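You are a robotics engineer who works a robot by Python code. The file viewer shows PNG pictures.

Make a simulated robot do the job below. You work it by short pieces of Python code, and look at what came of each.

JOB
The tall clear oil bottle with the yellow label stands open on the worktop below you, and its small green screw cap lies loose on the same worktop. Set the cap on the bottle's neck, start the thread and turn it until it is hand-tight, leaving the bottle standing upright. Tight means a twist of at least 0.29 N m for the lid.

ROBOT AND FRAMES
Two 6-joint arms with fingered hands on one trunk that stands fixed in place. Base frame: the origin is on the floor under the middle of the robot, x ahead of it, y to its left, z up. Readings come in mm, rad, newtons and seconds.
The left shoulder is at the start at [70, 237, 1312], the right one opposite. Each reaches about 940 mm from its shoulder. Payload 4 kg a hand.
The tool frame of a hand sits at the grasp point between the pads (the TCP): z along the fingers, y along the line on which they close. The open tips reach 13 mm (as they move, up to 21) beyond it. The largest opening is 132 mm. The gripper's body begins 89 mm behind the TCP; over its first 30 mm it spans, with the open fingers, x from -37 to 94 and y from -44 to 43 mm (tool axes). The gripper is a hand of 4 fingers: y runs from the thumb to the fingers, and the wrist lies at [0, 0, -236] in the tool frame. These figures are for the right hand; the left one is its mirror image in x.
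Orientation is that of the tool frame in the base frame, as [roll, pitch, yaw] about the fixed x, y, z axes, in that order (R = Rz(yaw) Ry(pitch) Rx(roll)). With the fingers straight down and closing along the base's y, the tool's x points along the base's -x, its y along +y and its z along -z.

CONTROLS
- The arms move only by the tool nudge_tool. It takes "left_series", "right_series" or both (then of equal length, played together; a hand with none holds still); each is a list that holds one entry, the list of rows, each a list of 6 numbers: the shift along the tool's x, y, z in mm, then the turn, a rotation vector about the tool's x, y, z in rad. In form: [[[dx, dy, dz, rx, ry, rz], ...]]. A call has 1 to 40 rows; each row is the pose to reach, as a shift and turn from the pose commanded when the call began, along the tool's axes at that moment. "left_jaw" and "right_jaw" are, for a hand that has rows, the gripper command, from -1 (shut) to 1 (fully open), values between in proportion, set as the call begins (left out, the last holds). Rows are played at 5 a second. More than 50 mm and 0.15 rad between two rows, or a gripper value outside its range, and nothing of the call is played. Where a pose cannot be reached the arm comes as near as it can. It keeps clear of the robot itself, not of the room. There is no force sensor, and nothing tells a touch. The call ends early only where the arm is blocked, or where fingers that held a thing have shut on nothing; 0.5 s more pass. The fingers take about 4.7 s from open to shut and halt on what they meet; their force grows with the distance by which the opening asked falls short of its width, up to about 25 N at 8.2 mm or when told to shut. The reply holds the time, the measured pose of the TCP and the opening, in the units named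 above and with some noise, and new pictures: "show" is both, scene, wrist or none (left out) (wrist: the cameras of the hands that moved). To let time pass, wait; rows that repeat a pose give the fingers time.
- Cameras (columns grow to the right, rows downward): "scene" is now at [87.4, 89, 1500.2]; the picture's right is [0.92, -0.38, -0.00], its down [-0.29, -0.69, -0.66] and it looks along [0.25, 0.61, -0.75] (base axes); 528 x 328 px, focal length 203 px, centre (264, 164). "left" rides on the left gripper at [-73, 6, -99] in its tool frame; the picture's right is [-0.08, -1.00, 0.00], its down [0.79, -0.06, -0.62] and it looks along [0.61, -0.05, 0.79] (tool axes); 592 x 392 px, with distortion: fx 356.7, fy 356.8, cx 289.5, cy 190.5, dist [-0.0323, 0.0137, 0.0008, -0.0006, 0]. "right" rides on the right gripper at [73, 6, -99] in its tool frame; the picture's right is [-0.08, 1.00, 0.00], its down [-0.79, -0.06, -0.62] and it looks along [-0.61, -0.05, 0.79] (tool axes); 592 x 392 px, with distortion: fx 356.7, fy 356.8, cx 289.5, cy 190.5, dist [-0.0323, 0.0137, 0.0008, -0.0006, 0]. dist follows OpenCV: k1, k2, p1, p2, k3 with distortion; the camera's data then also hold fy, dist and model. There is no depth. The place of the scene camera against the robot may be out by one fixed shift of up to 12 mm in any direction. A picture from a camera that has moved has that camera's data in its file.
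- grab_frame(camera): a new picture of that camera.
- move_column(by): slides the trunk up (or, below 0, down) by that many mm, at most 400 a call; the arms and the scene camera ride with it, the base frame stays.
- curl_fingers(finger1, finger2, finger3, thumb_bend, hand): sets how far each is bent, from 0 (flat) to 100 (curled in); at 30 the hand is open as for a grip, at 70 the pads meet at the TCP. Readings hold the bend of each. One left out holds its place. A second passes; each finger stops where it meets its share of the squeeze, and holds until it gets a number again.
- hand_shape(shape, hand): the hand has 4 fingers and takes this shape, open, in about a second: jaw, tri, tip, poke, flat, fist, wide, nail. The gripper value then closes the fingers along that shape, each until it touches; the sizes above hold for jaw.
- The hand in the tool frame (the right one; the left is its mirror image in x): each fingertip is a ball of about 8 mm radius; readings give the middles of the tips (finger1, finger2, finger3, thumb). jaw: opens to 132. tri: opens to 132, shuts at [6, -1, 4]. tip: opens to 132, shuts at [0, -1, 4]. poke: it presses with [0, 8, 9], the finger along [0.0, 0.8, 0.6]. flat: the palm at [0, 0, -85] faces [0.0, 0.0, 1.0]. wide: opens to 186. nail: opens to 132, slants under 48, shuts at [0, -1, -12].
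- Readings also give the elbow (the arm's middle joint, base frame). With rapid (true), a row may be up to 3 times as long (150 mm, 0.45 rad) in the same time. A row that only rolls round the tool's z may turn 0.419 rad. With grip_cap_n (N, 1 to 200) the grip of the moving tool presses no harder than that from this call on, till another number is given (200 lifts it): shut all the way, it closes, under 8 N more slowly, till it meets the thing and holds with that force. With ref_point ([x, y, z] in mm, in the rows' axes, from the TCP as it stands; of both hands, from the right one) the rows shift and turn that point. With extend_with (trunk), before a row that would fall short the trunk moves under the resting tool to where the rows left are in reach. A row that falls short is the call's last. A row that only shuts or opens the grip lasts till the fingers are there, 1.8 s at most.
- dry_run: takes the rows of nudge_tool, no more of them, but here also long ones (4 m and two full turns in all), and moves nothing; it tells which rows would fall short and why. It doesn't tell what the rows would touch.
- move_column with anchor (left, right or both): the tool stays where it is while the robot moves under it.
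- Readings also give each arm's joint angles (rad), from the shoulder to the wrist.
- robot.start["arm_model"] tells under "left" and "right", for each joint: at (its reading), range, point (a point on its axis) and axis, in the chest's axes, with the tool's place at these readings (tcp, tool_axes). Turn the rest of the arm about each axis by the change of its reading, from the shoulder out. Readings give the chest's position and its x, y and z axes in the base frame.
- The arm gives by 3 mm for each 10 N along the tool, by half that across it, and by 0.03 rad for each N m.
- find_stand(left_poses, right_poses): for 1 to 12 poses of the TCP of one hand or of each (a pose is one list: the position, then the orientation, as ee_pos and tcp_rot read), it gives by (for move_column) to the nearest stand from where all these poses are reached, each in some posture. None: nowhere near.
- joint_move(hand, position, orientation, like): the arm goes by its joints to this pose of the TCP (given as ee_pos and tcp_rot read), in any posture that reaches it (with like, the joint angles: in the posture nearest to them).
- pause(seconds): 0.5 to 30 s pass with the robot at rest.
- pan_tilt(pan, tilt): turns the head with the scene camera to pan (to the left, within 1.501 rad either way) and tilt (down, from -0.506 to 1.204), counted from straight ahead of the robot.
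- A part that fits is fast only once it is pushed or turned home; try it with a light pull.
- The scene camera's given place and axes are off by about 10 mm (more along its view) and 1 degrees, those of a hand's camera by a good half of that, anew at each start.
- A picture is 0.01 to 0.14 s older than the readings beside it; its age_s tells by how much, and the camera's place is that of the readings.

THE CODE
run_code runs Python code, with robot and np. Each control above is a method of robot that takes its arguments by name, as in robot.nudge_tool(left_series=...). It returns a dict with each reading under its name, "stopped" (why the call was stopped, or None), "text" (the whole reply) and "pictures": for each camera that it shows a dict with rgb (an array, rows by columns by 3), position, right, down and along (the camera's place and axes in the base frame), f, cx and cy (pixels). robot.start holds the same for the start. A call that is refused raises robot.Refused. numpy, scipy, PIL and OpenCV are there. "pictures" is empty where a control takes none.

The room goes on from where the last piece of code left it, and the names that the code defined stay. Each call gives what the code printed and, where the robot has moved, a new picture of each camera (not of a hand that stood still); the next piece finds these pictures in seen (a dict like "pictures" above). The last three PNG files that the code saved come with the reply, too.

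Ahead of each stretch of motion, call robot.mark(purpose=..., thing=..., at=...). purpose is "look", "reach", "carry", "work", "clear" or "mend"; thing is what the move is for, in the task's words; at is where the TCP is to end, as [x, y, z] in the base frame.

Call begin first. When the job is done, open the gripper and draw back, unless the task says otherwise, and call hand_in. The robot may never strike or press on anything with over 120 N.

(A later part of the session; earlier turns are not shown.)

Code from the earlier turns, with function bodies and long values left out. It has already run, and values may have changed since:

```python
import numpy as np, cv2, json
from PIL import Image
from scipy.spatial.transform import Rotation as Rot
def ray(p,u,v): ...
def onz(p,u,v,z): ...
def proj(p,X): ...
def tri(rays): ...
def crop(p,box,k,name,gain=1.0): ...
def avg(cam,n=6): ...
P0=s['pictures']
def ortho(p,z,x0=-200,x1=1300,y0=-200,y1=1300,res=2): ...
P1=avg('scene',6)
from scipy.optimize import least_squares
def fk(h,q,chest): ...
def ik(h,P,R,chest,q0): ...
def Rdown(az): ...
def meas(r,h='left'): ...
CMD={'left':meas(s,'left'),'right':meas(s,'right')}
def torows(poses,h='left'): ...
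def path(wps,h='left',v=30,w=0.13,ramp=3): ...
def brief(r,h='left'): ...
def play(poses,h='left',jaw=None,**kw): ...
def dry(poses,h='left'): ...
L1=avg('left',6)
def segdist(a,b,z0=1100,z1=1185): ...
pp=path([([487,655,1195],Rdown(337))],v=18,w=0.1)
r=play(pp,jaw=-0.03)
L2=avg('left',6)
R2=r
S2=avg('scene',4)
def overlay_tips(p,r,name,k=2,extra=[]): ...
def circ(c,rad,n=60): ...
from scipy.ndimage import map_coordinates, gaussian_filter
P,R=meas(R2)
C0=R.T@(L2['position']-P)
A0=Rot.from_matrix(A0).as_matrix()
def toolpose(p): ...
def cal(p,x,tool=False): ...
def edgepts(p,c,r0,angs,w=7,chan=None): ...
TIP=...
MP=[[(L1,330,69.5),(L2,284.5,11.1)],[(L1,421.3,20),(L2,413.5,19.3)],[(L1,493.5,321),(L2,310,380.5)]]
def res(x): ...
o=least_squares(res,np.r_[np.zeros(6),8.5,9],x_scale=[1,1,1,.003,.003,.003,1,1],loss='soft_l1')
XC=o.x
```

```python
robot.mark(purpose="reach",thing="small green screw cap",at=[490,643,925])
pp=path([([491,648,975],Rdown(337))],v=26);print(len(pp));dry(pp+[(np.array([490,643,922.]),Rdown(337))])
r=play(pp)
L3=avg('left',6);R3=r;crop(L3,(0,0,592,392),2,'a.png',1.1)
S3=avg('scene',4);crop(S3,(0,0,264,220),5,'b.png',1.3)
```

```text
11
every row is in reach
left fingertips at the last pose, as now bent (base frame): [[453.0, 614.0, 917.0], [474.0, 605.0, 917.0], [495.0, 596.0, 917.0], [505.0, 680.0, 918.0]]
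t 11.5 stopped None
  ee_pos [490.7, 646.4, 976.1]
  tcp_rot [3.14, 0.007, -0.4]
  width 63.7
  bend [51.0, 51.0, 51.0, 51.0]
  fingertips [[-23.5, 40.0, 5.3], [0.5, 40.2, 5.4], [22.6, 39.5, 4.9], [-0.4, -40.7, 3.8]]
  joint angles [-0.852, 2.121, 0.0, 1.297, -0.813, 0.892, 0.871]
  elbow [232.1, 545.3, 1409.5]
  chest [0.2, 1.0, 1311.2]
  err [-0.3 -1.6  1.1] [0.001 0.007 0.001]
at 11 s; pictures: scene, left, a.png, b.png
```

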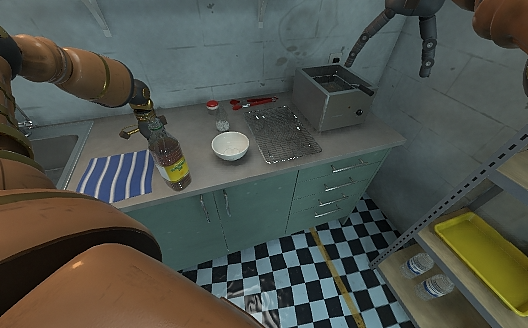

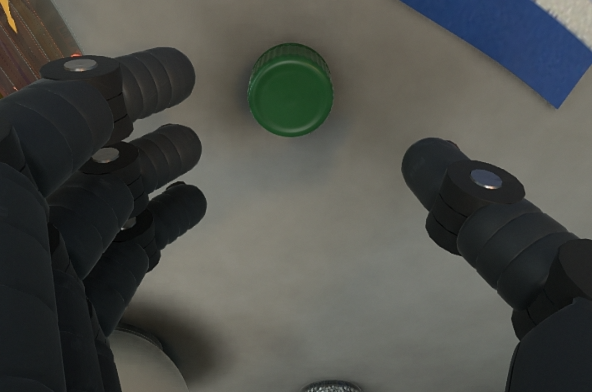

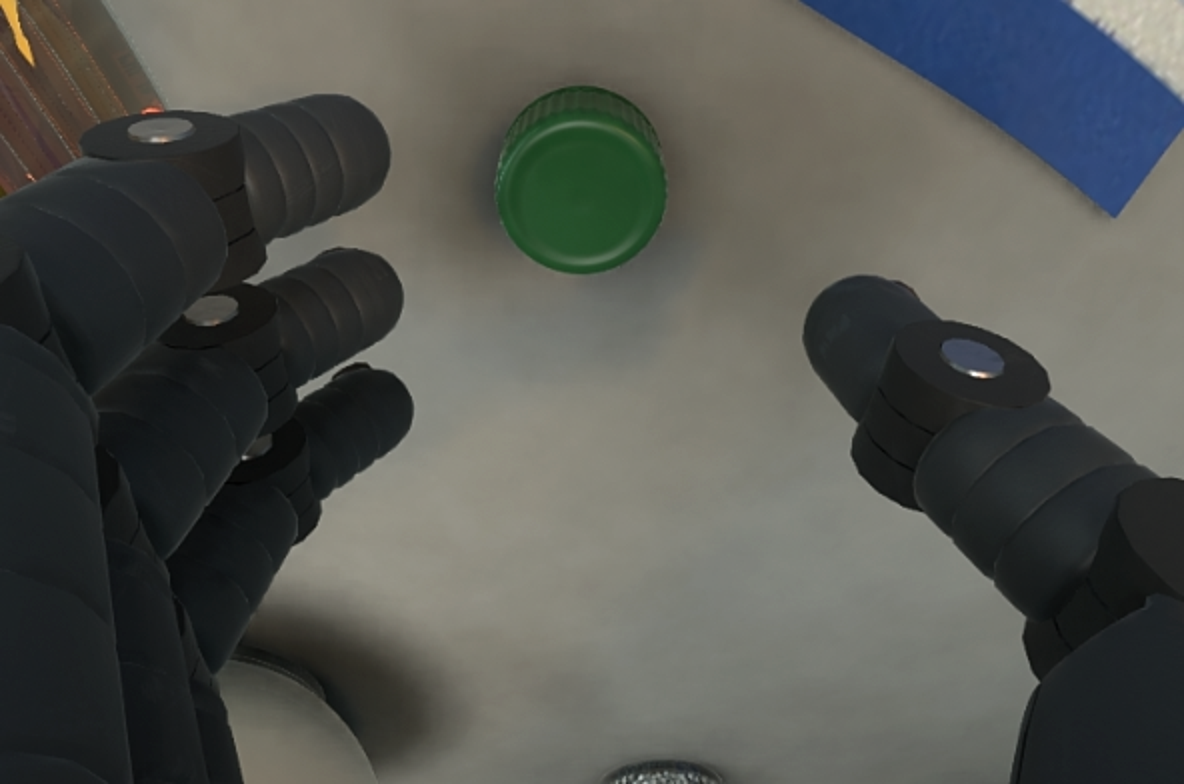

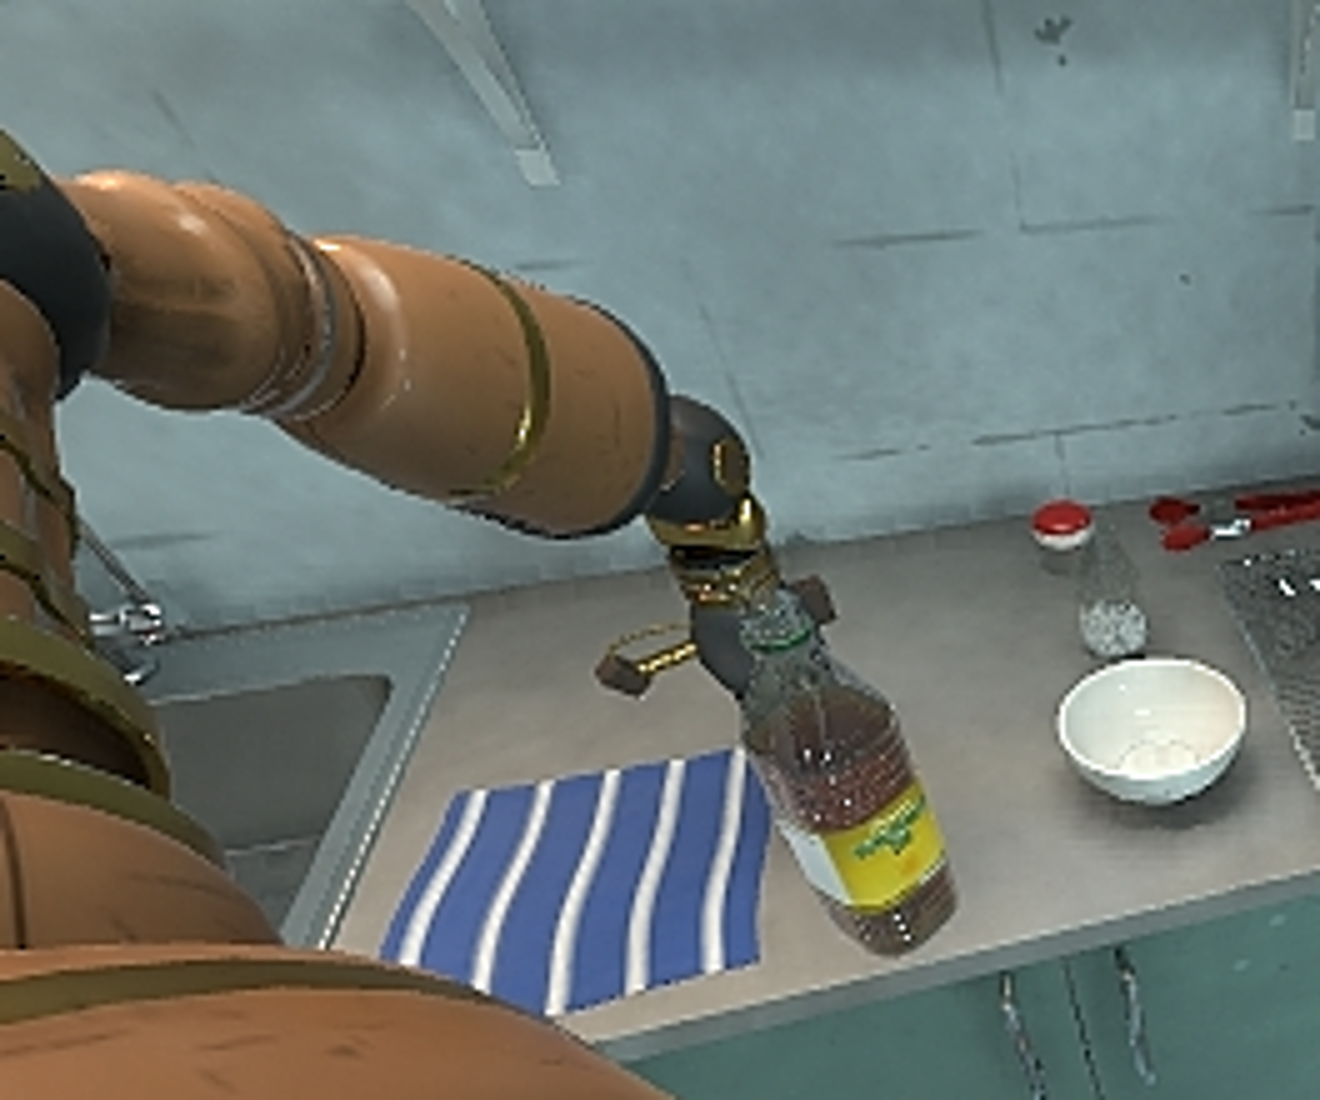

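```python
crop(L3,(235,30,345,150),8,'a.png',1.8)
def green(p):
    a=p['rgb'].astype(float);return (a[...,1]-.5*(a[...,0]+a[...,2]))/(a.sum(2)+10)*300
def redc(p): return p['rgb'][...,0].astype(float)
CE=[(L1,edgepts(L1,(329.5,67),14.8,range(0,360,15),w=3,chan=redc(L1))),
(L2,edgepts(L2,(284.5,11),19.3,range(-15,200,15),w=3,chan=redc(L2))),
(L3,edgepts(L3,(290,89.5),44.5,range(0,360,10),w=5,chan=redc(L3)))]
def cylres(q,E,c,rad,h,Rm=np.eye(3)):
    pts=np.vstack([circ([0,0,-1.2],rad,90),circ([0,0,0],rad-1.2,90),circ([0,0,-h],rad,90)])@Rm.T+c
    hull=cv2.convexHull((proj(q,pts)).astype(np.float32),returnPoints=False).ravel()
    H=proj(q,pts)[hull];a=H;b=np.roll(H,-1,0);n=(b-a)[:,::-1]*[1,-1];n/=np.linalg.norm(n,axis=1)[:,None]+1e-12
    if ((a-H.mean(0))*n).sum()<0:n=-n
    ok=np.linalg.norm(b-a,axis=1)>1e-3
    return ((E[:,None]-a[ok])*n[ok]).sum(2).max(1)
MP[1].append((L3,557,108.3))
def res2(x):
    o=list(res(x[:8]))
    for p,E in CE:o+=list(cylres(cal(p,x),E,x[8:11],x[11],x[12])/0.8)
    return np.array(o)
o=least_squares(res2,np.r_[XC,490,643,924,17.5,14],x_scale=[1,1,1,.003,.003,.003,1,1,1,1,1,1,1],loss='soft_l1',diff_step=1e-5);print(o.x,o.cost,np.sqrt(np.diag(np.linalg.inv(o.jac.T@o.jac))));print(o.fun[-90:].round(1))
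X2=o.x
for m in MP: print(tri([ray(cal(p,X2),u,v) for p,u,v in m]))
overlay_tips(cal(L3,X2),R3,'b.png',extra=[circ(X2[8:11],X2[11]),circ(X2[8:11]-[0,0,X2[12]],X2[11])])
```

```text
[ 12.28    2.428   7.105   0.     -0.008   0.006   7.75    9.256 486.654 643.439 930.123  17.536  18.149] 30.487803322984266 [0.25  0.479 0.537 0.001 0.001 0.003 0.27  0.379 0.6   0.473 1.574 0.2   1.134]
[ 0.2  0.2 -0.  -0.3 -0.1  0.2 -0.2 -0.1 -0.4 -0.6  1.1 -0.2  0.3  0.3 -0.3  0.9  1.  -1.1 -1.  -1.2 -1.1  0.7  0.5  0.  -0.3 -0.1  0.2 -0.3 -0.4 -0.5 -0.7
 -0.5 -0.4 -0.2  0.1  0.7  0.8  0.6  0.7  0.4  0.6 -1.8 -1.4 -1.3 -0.9 -0.9 -0.6  2.2  1.4  1.1  0.7 -0.   0.9 -0.5 -0.4 -0.4 -0.3 -0.5 -0.3 -0.   0.5  0.4
  0.3  0.4  0.3  0.3  0.3 -0.  -0.3 -0.9 -1.  -1.2 -1.1  0.9  0.7  1.3  0.3  0.1 -0.1 -0.2 -0.3 -0.1 -0.1  0.2  0.2  0.6  0.9  1.6 -2.1  0.1]
(array([489.483, 642.599, 923.521]), [np.float64(0.19110797241751276), np.float64(0.19110797241765762)])
(array([537.87 , 758.394, 912.895]), [np.float64(0.20784548638672004), np.float64(0.28274069136910324), np.float64(0.36172119431145117)])
(array([1144.152,  469.607,  948.857]), [np.float64(0.5236157444483192), np.float64(0.5236157444484609)])
at 11 s; pictures: a.png, b.png
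```

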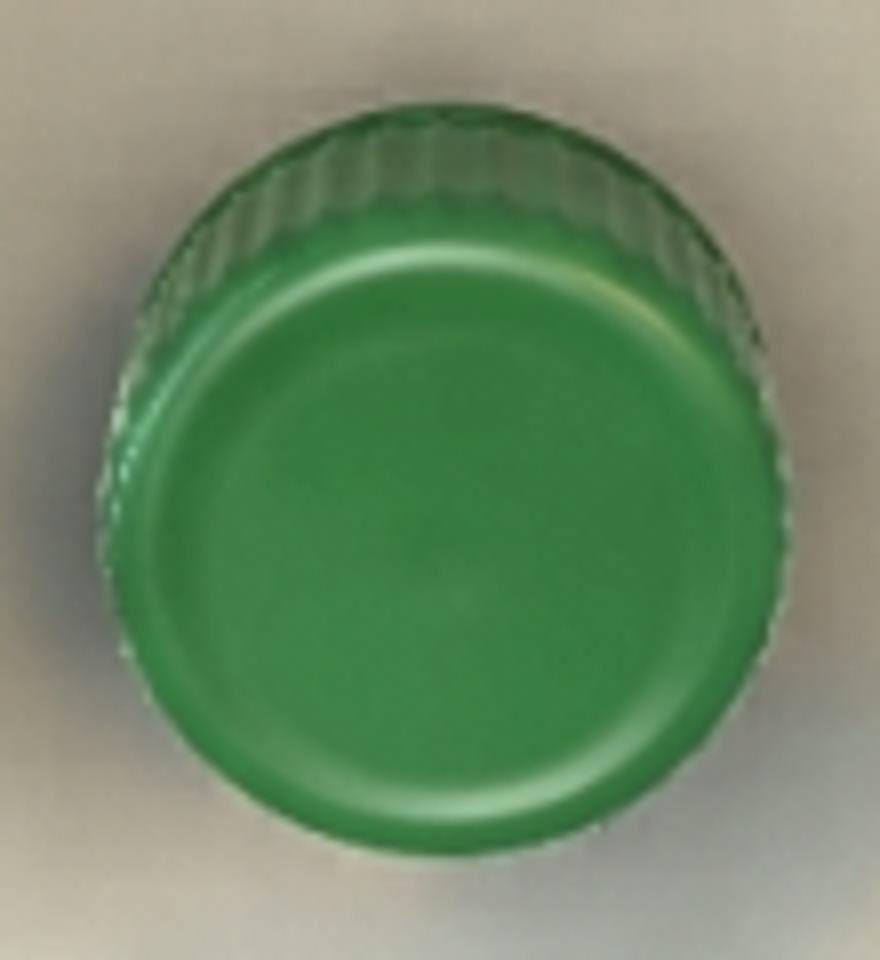

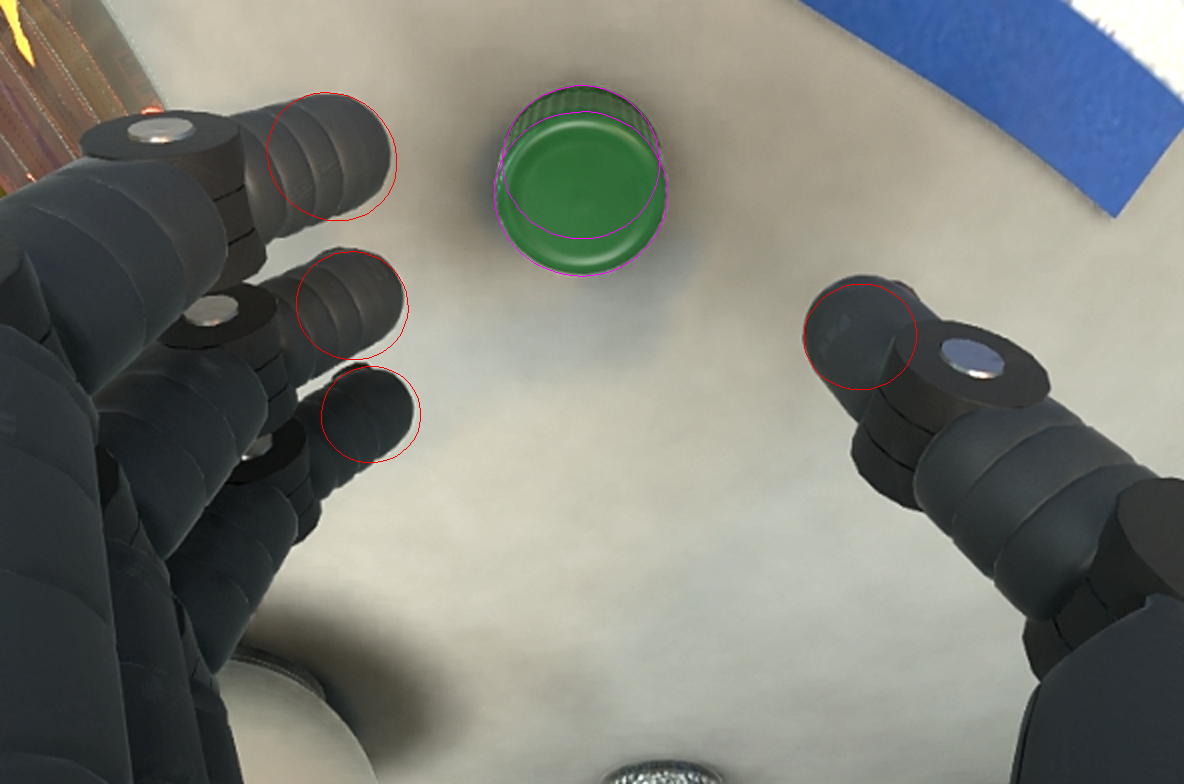

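```python
robot.mark(purpose="reach",thing="small green screw cap",at=[487,643,925])
Rg=Rot.from_rotvec([-.001,-.006,0]).as_matrix()@Rdown(337)
r=play(path([([487.2,644.6,924.5],Rg)],v=14))
L4=avg('left',4);R4=r
overlay_tips(cal(L4,X2),R4,'a.png',extra=[circ(X2[8:11],X2[11]),circ(X2[8:11]-[0,0,X2[12]],X2[11])])
```

```text
t 12.9 stopped None
  ee_pos [485.5, 642.8, 925.4]
  tcp_rot [3.14, -0.007, -0.399]
  width 63.7
  bend [51.0, 51.0, 51.0, 51.0]
  fingertips [[-23.5, 40.0, 5.3], [0.5, 40.2, 5.4], [22.6, 39.5, 4.9], [-0.4, -40.7, 3.8]]
  joint angles [-1.002, 2.154, 0.0, 1.274, -0.696, 0.764, 0.806]
  elbow [252.3, 535.5, 1390.9]
  chest [0.1, 1.0, 1311.2]
  err [-1.7 -1.8  0.9] [-0.003  0.     0.002]
at 13 s; pictures: scene, left, a.png
```

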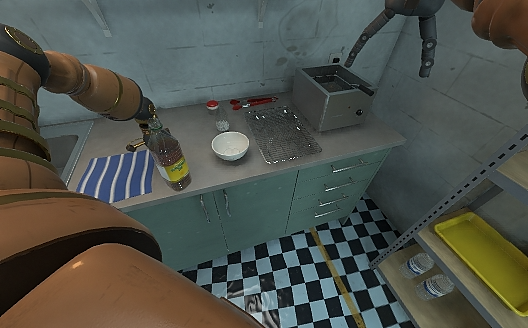

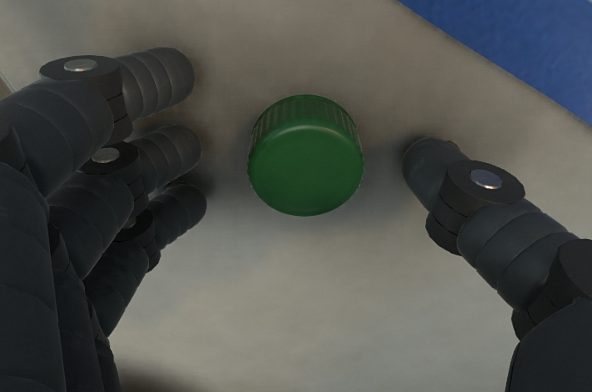

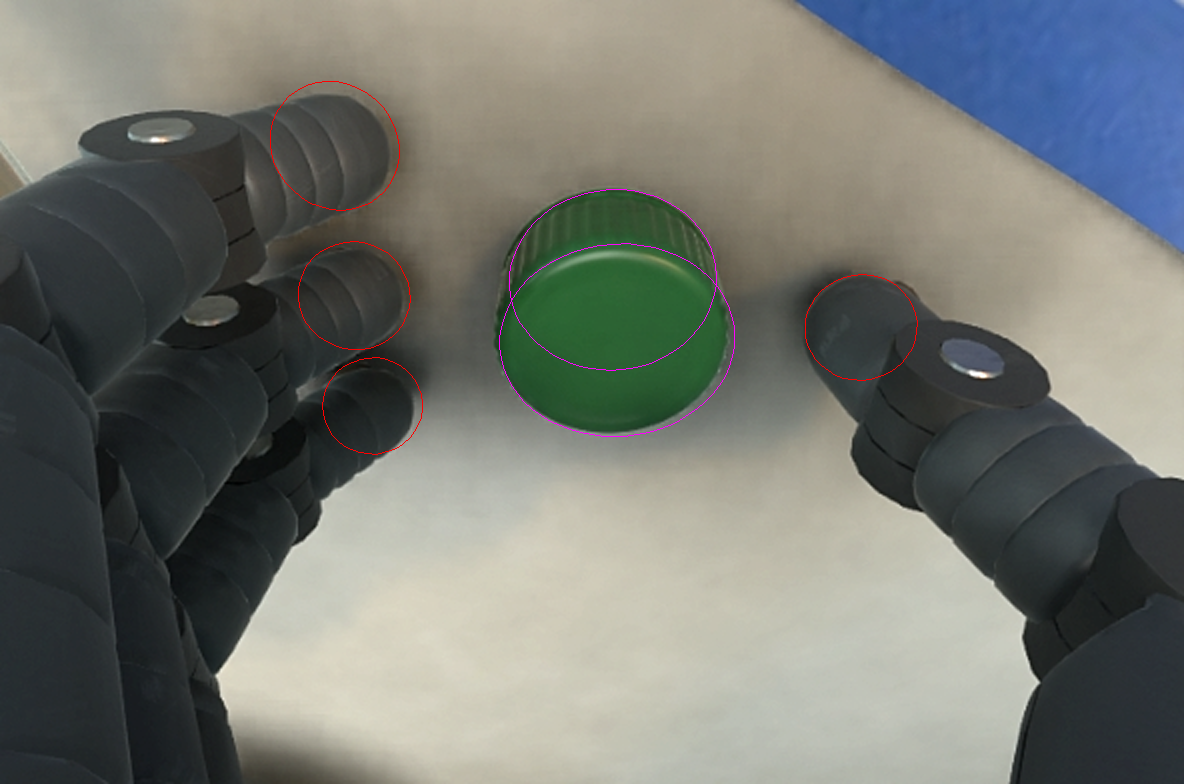

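```python
p=CMD['left'][0]+np.array([0.9,-0.4,0])
r=play([(p,Rg)]*8,jaw=-1)
L5=avg('left',4);R5=r
overlay_tips(cal(L5,X2),R5,'a.png',extra=[circ(X2[8:11],X2[11]),circ(X2[8:11]-[0,0,X2[12]],X2[11])])
crop(L5,(200,40,420,250),5,'b.png',2.2)
```

```text
t 17.1 stopped None
  ee_pos [487.9, 642.1, 924.1]
  tcp_rot [3.14, -0.007, -0.399]
  width 19.7
  bend [71.0, 60.0, 71.0, 61.0]
  fingertips [[-22.8, 6.3, 4.2], [0.0, 24.6, 5.8], [22.3, 5.2, 4.4], [0.3, -22.1, 3.2]]
  joint angles [-1.011, 2.161, 0.0, 1.269, -0.684, 0.761, 0.801]
  elbow [252.4, 536.5, 1390.1]
  chest [0.1, 0.8, 1311.2]
  err [-0.2 -2.1 -0.4] [-0.003  0.     0.002]
at 17 s; pictures: scene, left, a.png, b.png
```

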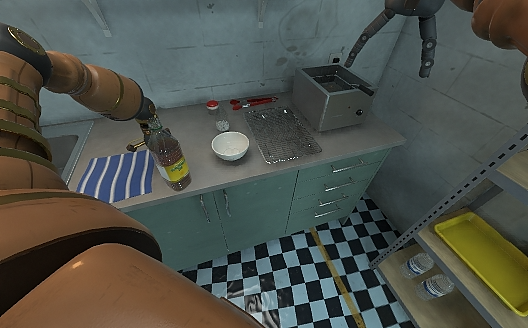

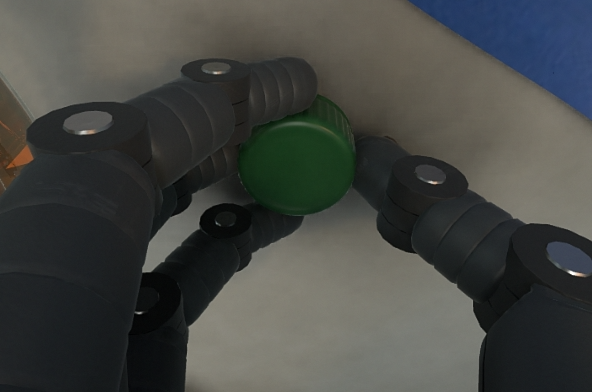

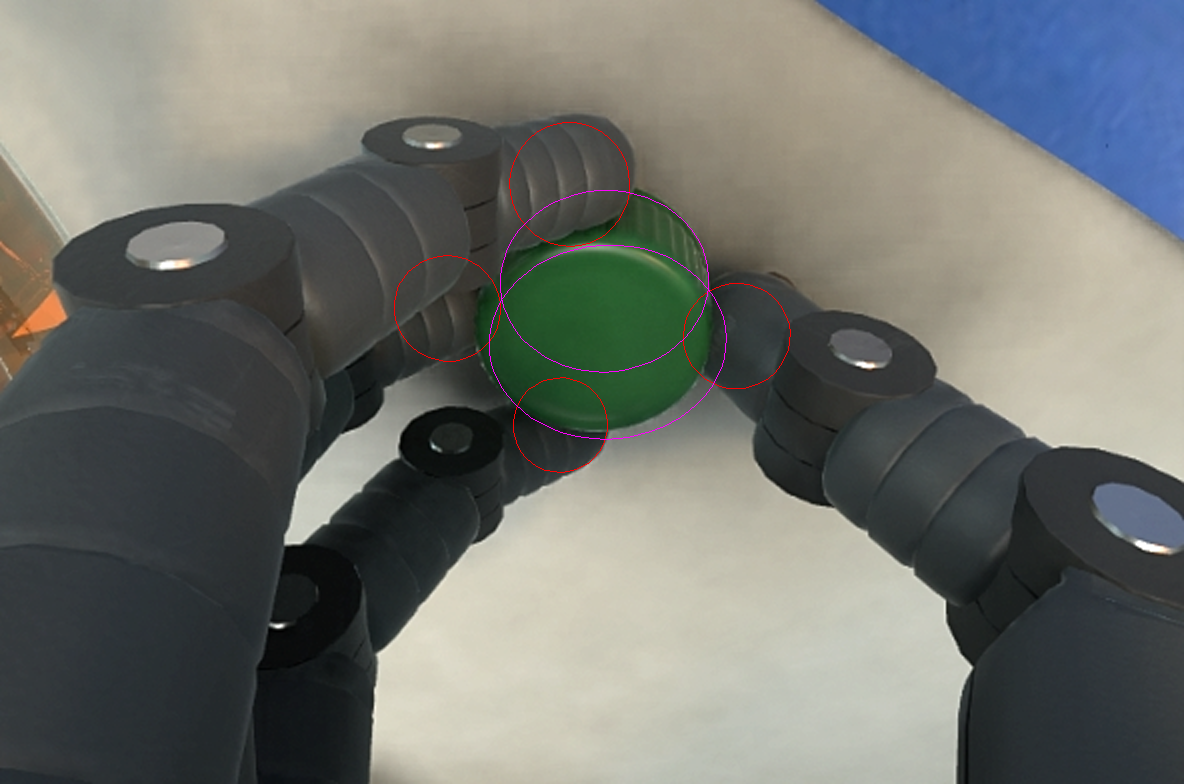

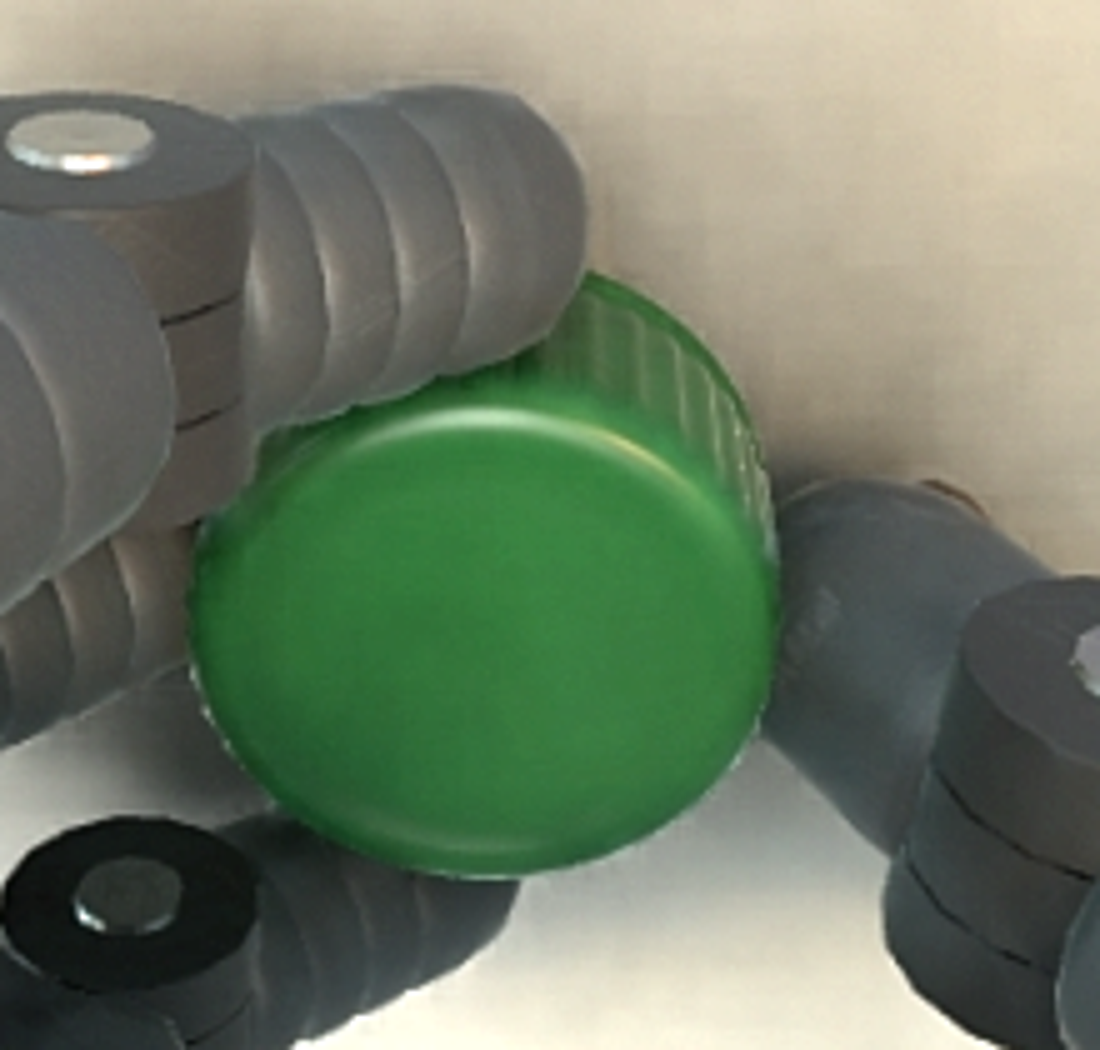

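```python
def ellpts(p,c,a,b,angs,w=4,chan=None):
    o=[]
    for t in angs:
        tr=np.radians(t);r0=1/np.sqrt((np.cos(tr)/a)**2+(np.sin(tr)/b)**2);o.append(edgepts(p,c,r0,[t],w,chan)[0])
    return np.array(o)
def capfit(p,verbose=True):
    q=cal(p,X2,True);g=gaussian_filter(green(p),.7)
    E=np.vstack([ellpts(p,(296.5,163),59,52,list(range(0,191,10)),5,g),edgepts(p,(296.5,163),70,[-68,-62,-56,-50],5,redc(p)),edgepts(p,(296.5,163),66,[-44,-38,-32],5,redc(p))])
    Rf=np.diag([1,-1,-1.])
    f=lambda x:np.r_[cylres(q,E,x[:3],17.5,18.1,Rot.from_rotvec([x[3],x[4],0]).as_matrix()@Rf),x[3:]/0.2]
    o=least_squares(f,[0.1,1.5,-5,0.001,0.001],loss='soft_l1',x_scale=[1,1,1,.03,.03])
    if verbose: print('cap in tool',o.x,'rms',np.sqrt((o.fun**2).mean()))
    return o.x
capfit(L5)
q=cal(L1,X2)
ring=np.array([(192,440),(205,365),(260,295),(340,248),(430,230),(530,245),(620,300),(680,375),(700,450),(688,530),(655,575),(560,615),(480,622),(380,598)])/12+[180,190]-.5
mouth=np.array([(195,600),(215,665),(270,722),(350,758),(430,768),(510,757),(590,715),(638,650),(642,600)])/12+[180,190]-.5
for rad in(17,17.5,18):
    o=least_squares(lambda x:cylres(q,ring,x[:3],rad,x[3]),[435,526,1160,4.]);print(rad,o.x,np.abs(o.fun).max())
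    o2=least_squares(lambda x:cylres(q,mouth,np.r_[o.x[:2],x[0]],x[1],8),[1178,15.]);print('  mouth',o2.x,np.abs(o2.fun).max())
# scene camera calibration from known points
tw=onz(q,221.3,35.5,912.5);print(tw)
P,R=meas(R2)
SP=[(tw,(151.6,191.8))]+[(P+R@np.array(t),uv) for t,uv in zip([[-23,40,5],[0,40,5],[23,40,5]],[(131.3,106.2),(139.6,103.8),(147.5,101.3)])]
for X,uv in SP: print(proj(P1,X)[0]-uv)
print(proj(P1,[435,526,1160]),proj(P1,[432,532,1166]))
```

```text
cap in tool [-1.328  2.818 -4.487  0.069  0.069] rms 0.6183115680964855
17 [ 428.172  541.454 1180.938    3.276] 0.8332347658790282
  mouth [1195.29   -13.395] 0.8873192301116735
17.5 [ 430.533  535.77  1174.758    3.339] 0.8322767944486086
  mouth [1190.975   14.819] 0.7184516157644982
18 [ 432.893  530.086 1168.578    3.402] 0.831372487195597
  mouth [1185.259   15.242] 0.7187377012129483
[355.459 584.968 912.5  ]
[2.394 1.402]
[0.331 2.685]
[0.137 2.457]
[0.062 2.42 ]
[[157.053 128.661]] [[153.875 126.939]]
at 17 s; pictures: none, as the robot has not moved
```

```python
robot.mark(purpose="carry",thing="small green screw cap",at=[433,528,1200])
pp=path([([488,645,1120],Rdown(337)),([486,628,1215],Rdown(370)),([463,510,1226],Rdown(421))],v=30,w=0.13,ramp=4);print(len(pp))
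for p_,R_ in pp[8:]:print(p_.round(),round(np.linalg.norm(p_[:2]-[433.5,528.5])))
dry(pp)
r=play(pp)
L6=avg('left',6);R6=r
crop(L6,(0,0,592,392),2,'a.png',1.3);capfit(L6)
S6=avg('scene',4);crop(S6,(80,30,240,210),6,'b.png',1.3)
```

```text
21
[ 488.  644. 1144.] 128
[ 488.  641. 1171.] 125
[ 487.  637. 1195.] 121
[ 486.  631. 1211.] 116
[ 486.  625. 1216.] 110
[ 484.  616. 1219.] 101
[ 482.  602. 1221.] 88
[ 478.  586. 1223.] 73
[ 475.  567. 1225.] 56
[ 470.  546. 1225.] 41
[ 467.  528. 1226.] 33
[ 464.  516. 1226.] 33
[ 463.  510. 1226.] 35
every row is in reach
left fingertips at the last pose, as now bent (base frame): [[456.0, 486.0, 1222.0], [484.0, 497.0, 1220.0], [478.0, 527.0, 1222.0], [443.0, 520.0, 1223.0]]
t 21.8 stopped None
  ee_pos [461.3, 511.1, 1224.2]
  tcp_rot [3.138, 0.002, 1.064]
  width 19.2
  bend [71.0, 60.0, 71.0, 62.0]
  fingertips [[-23.4, 5.6, 4.8], [0.8, 25.1, 4.8], [22.3, 5.2, 4.4], [0.3, -22.1, 3.2]]
  joint angles [-0.101, 2.175, 0.0, 1.733, -0.984, 1.375, 2.772]
  elbow [122.6, 532.6, 1510.5]
  chest [0.1, 0.9, 1311.2]
  err [-1.7  1.1 -1.8] [-0.003 -0.002 -0.001]
cap in tool [-1.625  3.315 -4.622  0.12   0.081] rms 1.5082234133414218
at 22 s; pictures: scene, left, a.png, b.png
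```

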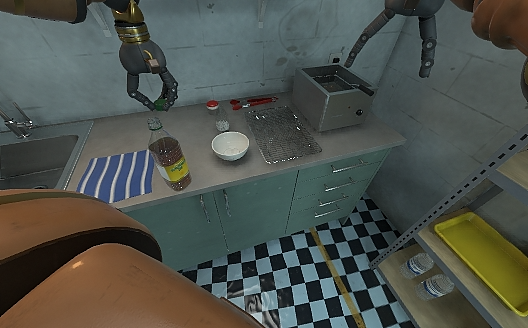

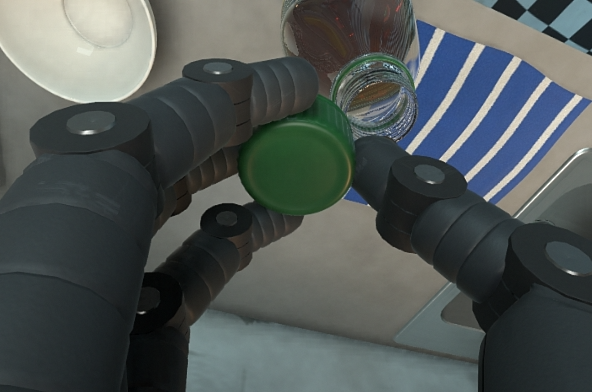

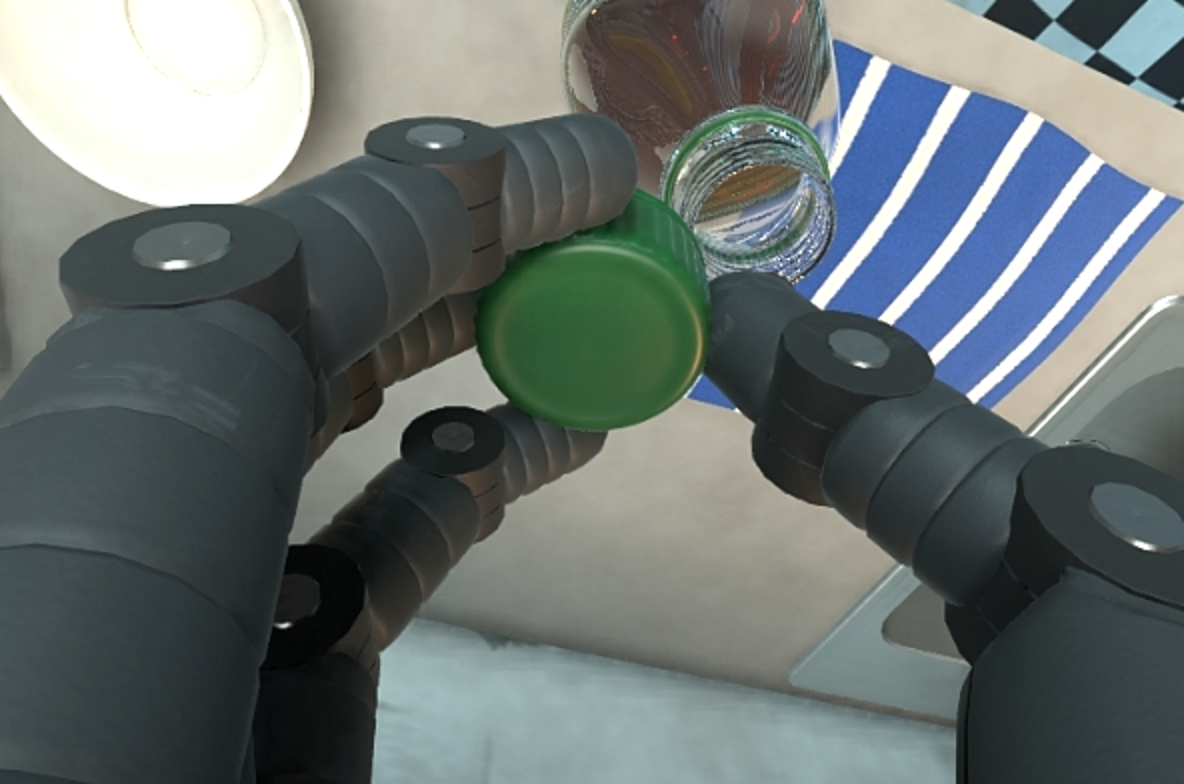

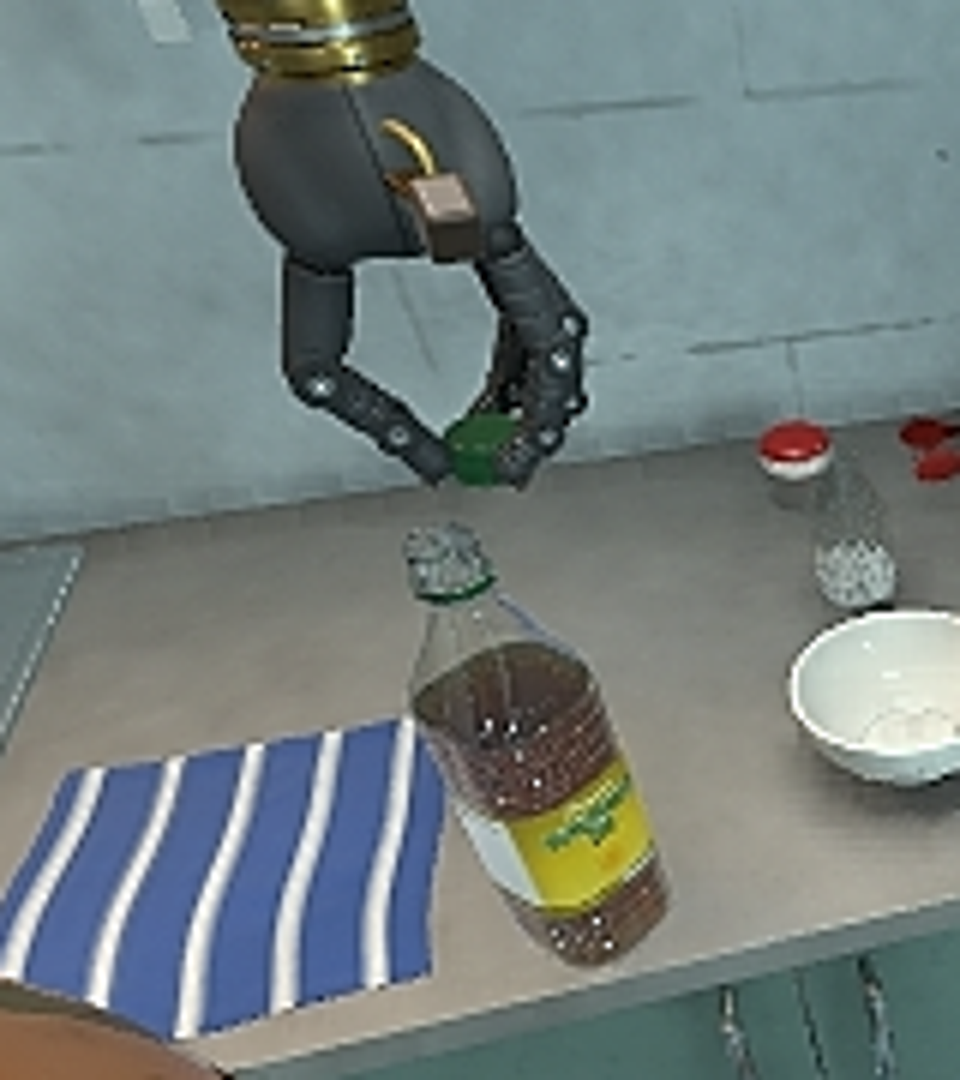

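```python
crop(L6,(320,40,430,150),10,'a.png',1.3)
crop(L6,(230,85,370,225),8,'b.png',2.0)
crop(L4,(230,85,370,225),8,'c.png',2.0)
```

```text
at 22 s; pictures: a.png, b.png, c.png
```

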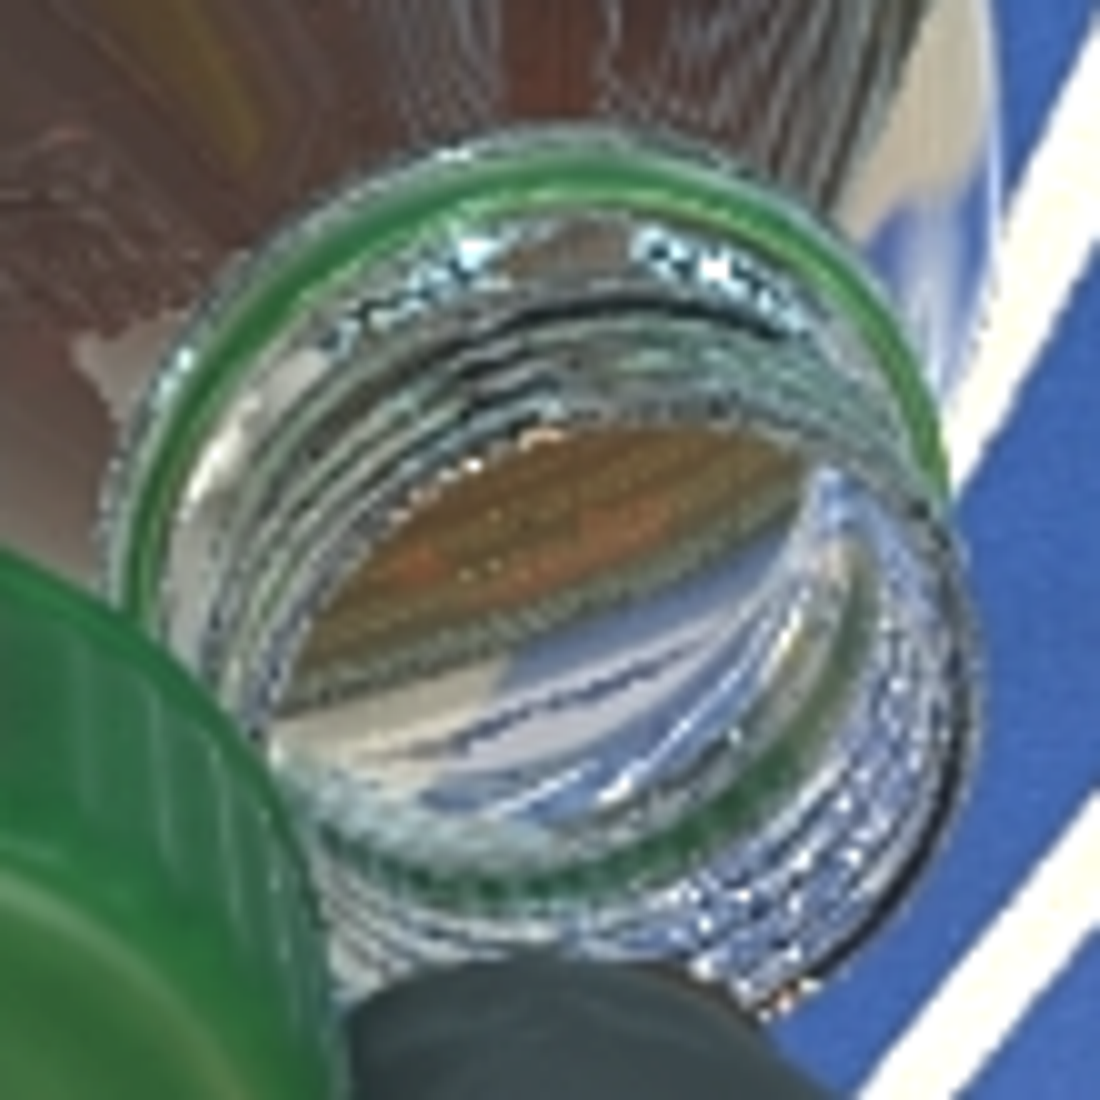

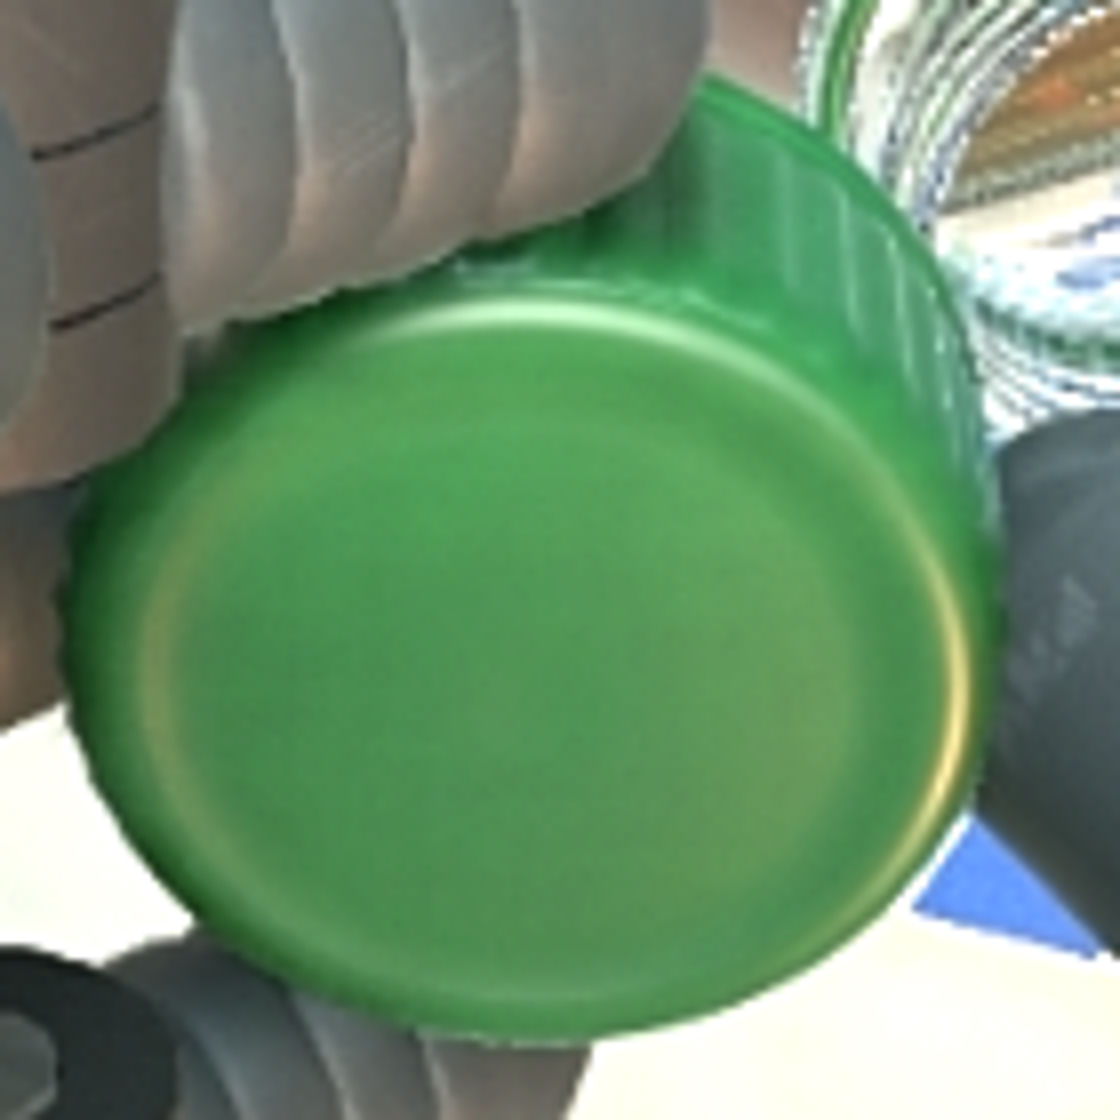

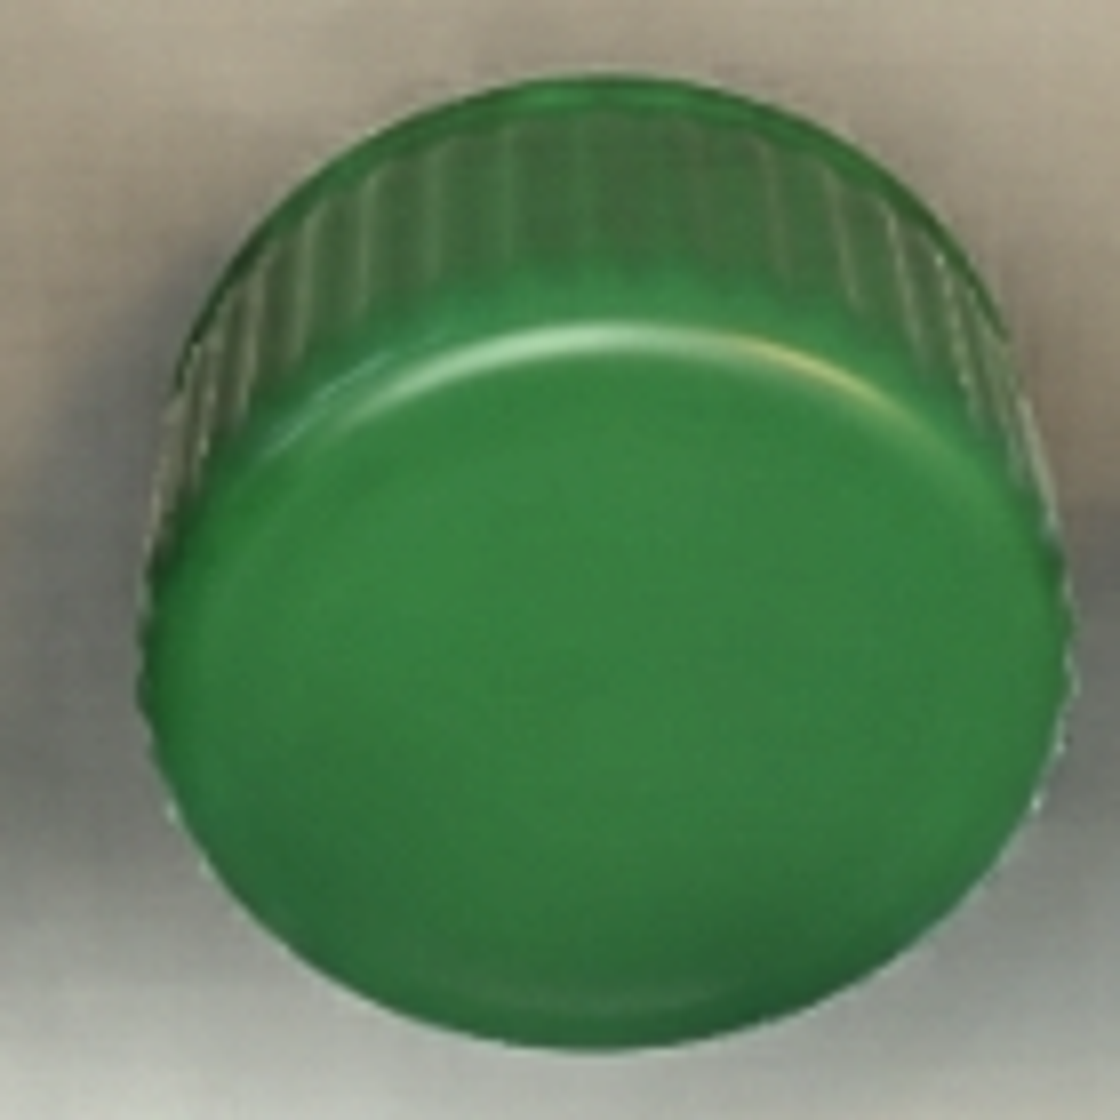

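```python
def hullres(q,E,pts):
    U=proj(q,pts);H=U[cv2.convexHull(U.astype(np.float32),returnPoints=False).ravel()]
    a=H;b=np.roll(H,-1,0);n=(b-a)[:,::-1]*[1,-1];n/=np.linalg.norm(n,axis=1)[:,None]+1e-12
    if ((a-H.mean(0))*n).sum()<0:n=-n
    ok=np.linalg.norm(b-a,axis=1)>1e-3
    return ((E[:,None]-a[ok])*n[ok]).sum(2).max(1)
def cappts(rad,h,fil):
    return np.vstack([circ([0,0,-fil+fil*np.sin(a)],rad-fil+fil*np.cos(a),90) for a in np.linspace(0,np.pi/2,4)]+[circ([0,0,-h],rad,90)])
E4=np.array([(610,72),(500,85),(400,120),(300,190),(220,290),(175,385),(150,540),(138,660),(160,780),(230,900),(350,990),(480,1040),(600,1053),(750,1032),(900,960),(1020,840),(1076,680),(1060,530),(1008,340),(940,230),(840,140),(720,85)])/8+[230,85]-.5
E6=np.array([(710,70),(780,103),(850,158),(910,225),(960,310),(985,420),(1003,580),(1003,680),(968,805),(900,900),(800,977),(680,1028),(560,1045),(430,1037),(300,992),(190,915),(115,820),(70,710),(58,620),(72,520)])/8+[230,85]-.5
Rf=np.diag([1,-1,-1.]);qt=cal(L4,X2,True);P4,RR4=toolpose(L4)
o=least_squares(lambda x:hullres(qt,E4,cappts(17.5,x[3],2.0)@RR4+x[:3]),[.1,.1,-4,18.]);print('L4',o.x,np.abs(o.fun).max(),P4+RR4@o.x[:3]);H=o.x[3]
o=least_squares(lambda x:hullres(qt,E6,cappts(17.5,H,2.0)@(Rot.from_rotvec([x[3],x[4],0]).as_matrix()@Rf).T+x[:3]),[.1,.1,-4,.001,.001]);print('L6',o.x,np.abs(o.fun).max(),.3*np.sqrt(np.diag(np.linalg.inv(o.jac.T@o.jac))));CAPX=o.x
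ring6=np.array([(122,590),(135,500),(175,410),(230,335),(310,258),(400,200),(500,165),(590,155),(690,170),(780,215),(860,285),(920,375),(947,480)])/10+[320,40]-.5
mouth6=np.array([(950,530),(975,620),(980,700),(965,790),(925,880),(860,958),(800,1003)])/10+[320,40]-.5
inner6=np.array([(275,710),(300,650),(350,575),(420,510),(500,462),(580,433),(660,425),(740,432),(810,455)])/10+[320,40]-.5
q1=cal(L1,X2);q6=cal(L6,X2)
def f(x):
    rp=np.vstack([circ([x[0],x[1],x[2]],x[3],90),circ([x[0],x[1],x[2]-2.5],x[3],90)])
    mp=np.vstack([circ([x[0],x[1],x[4]],x[5],90),circ([x[0],x[1],x[4]-8],x[5]+.6,90)])
    return np.r_[hullres(q1,ring[:11],rp),hullres(q6,ring6,rp),hullres(q1,mouth,mp),hullres(q6,mouth6,mp),hullres(q6,inner6,circ([x[0],x[1],x[4]],x[6],90))]
o=least_squares(f,[433,529,1167,18,1184,15,13.]);print(o.x,o.fun.round(1));NX=o.x
def f6(x):
    return f(np.r_[x[:3],NX[3],x[3:]])[np.r_[11:24,33:49]]
o=least_squares(f6,np.delete(NX,3));print('L6 only',o.x,np.abs(o.fun).max())
overlay_tips(q6,R6,'a.png',k=3,extra=[circ([*NX[:2],NX[2]],NX[3]),circ([*NX[:2],NX[4]],NX[5])])
print(toolpose(L6)[0],meas(R6)[0],toolpose(L4)[0],meas(R4)[0],toolpose(L3)[0],meas(R3)[0],toolpose(L5)[0],meas(R5)[0])
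```

```text
L4 [ 0.121 -0.279 -4.968 17.582] 0.5766137448756135 [485.297 643.064 931.823]
L6 [-1.676  3.04  -5.85   0.082  0.04 ] 0.9389924084055404 [0.207 0.061 0.121 0.008 0.017]
[ 433.354  527.513 1165.374   18.427 1181.651   15.371   14.066] [-0.5 -0.9 -1.3 -0.5  0.4  0.7  0.1 -0.2 -0.   0.6  0.7 -0.4 -0.3 -0.6 -0.8 -0.5  0.2  0.6  0.9  0.8  0.3  0.1  0.1 -0.2 -1.3 -0.5  0.1  0.4  0.3  0.3  0.4
  1.2  0.4  0.7 -0.3 -0.5 -0.4  0.   0.1 -0.1 -0.  -0.3 -0.3 -0.4 -0.2  0.1  0.1  0.3  0.6]
L6 only [ 433.077  528.016 1163.774 1180.863   15.207   14.205] 0.7461404426749985
[ 461.117  509.45  1225.924] [ 461.3  511.1 1224.2] [485.101 642.848 926.855] [485.5 642.8 925.4] [489.38  647.057 976.401] [490.7 646.4 976.1] [485.812 644.129 925.971] [487.9 642.1 924.1]
at 22 s; pictures: a.png
```

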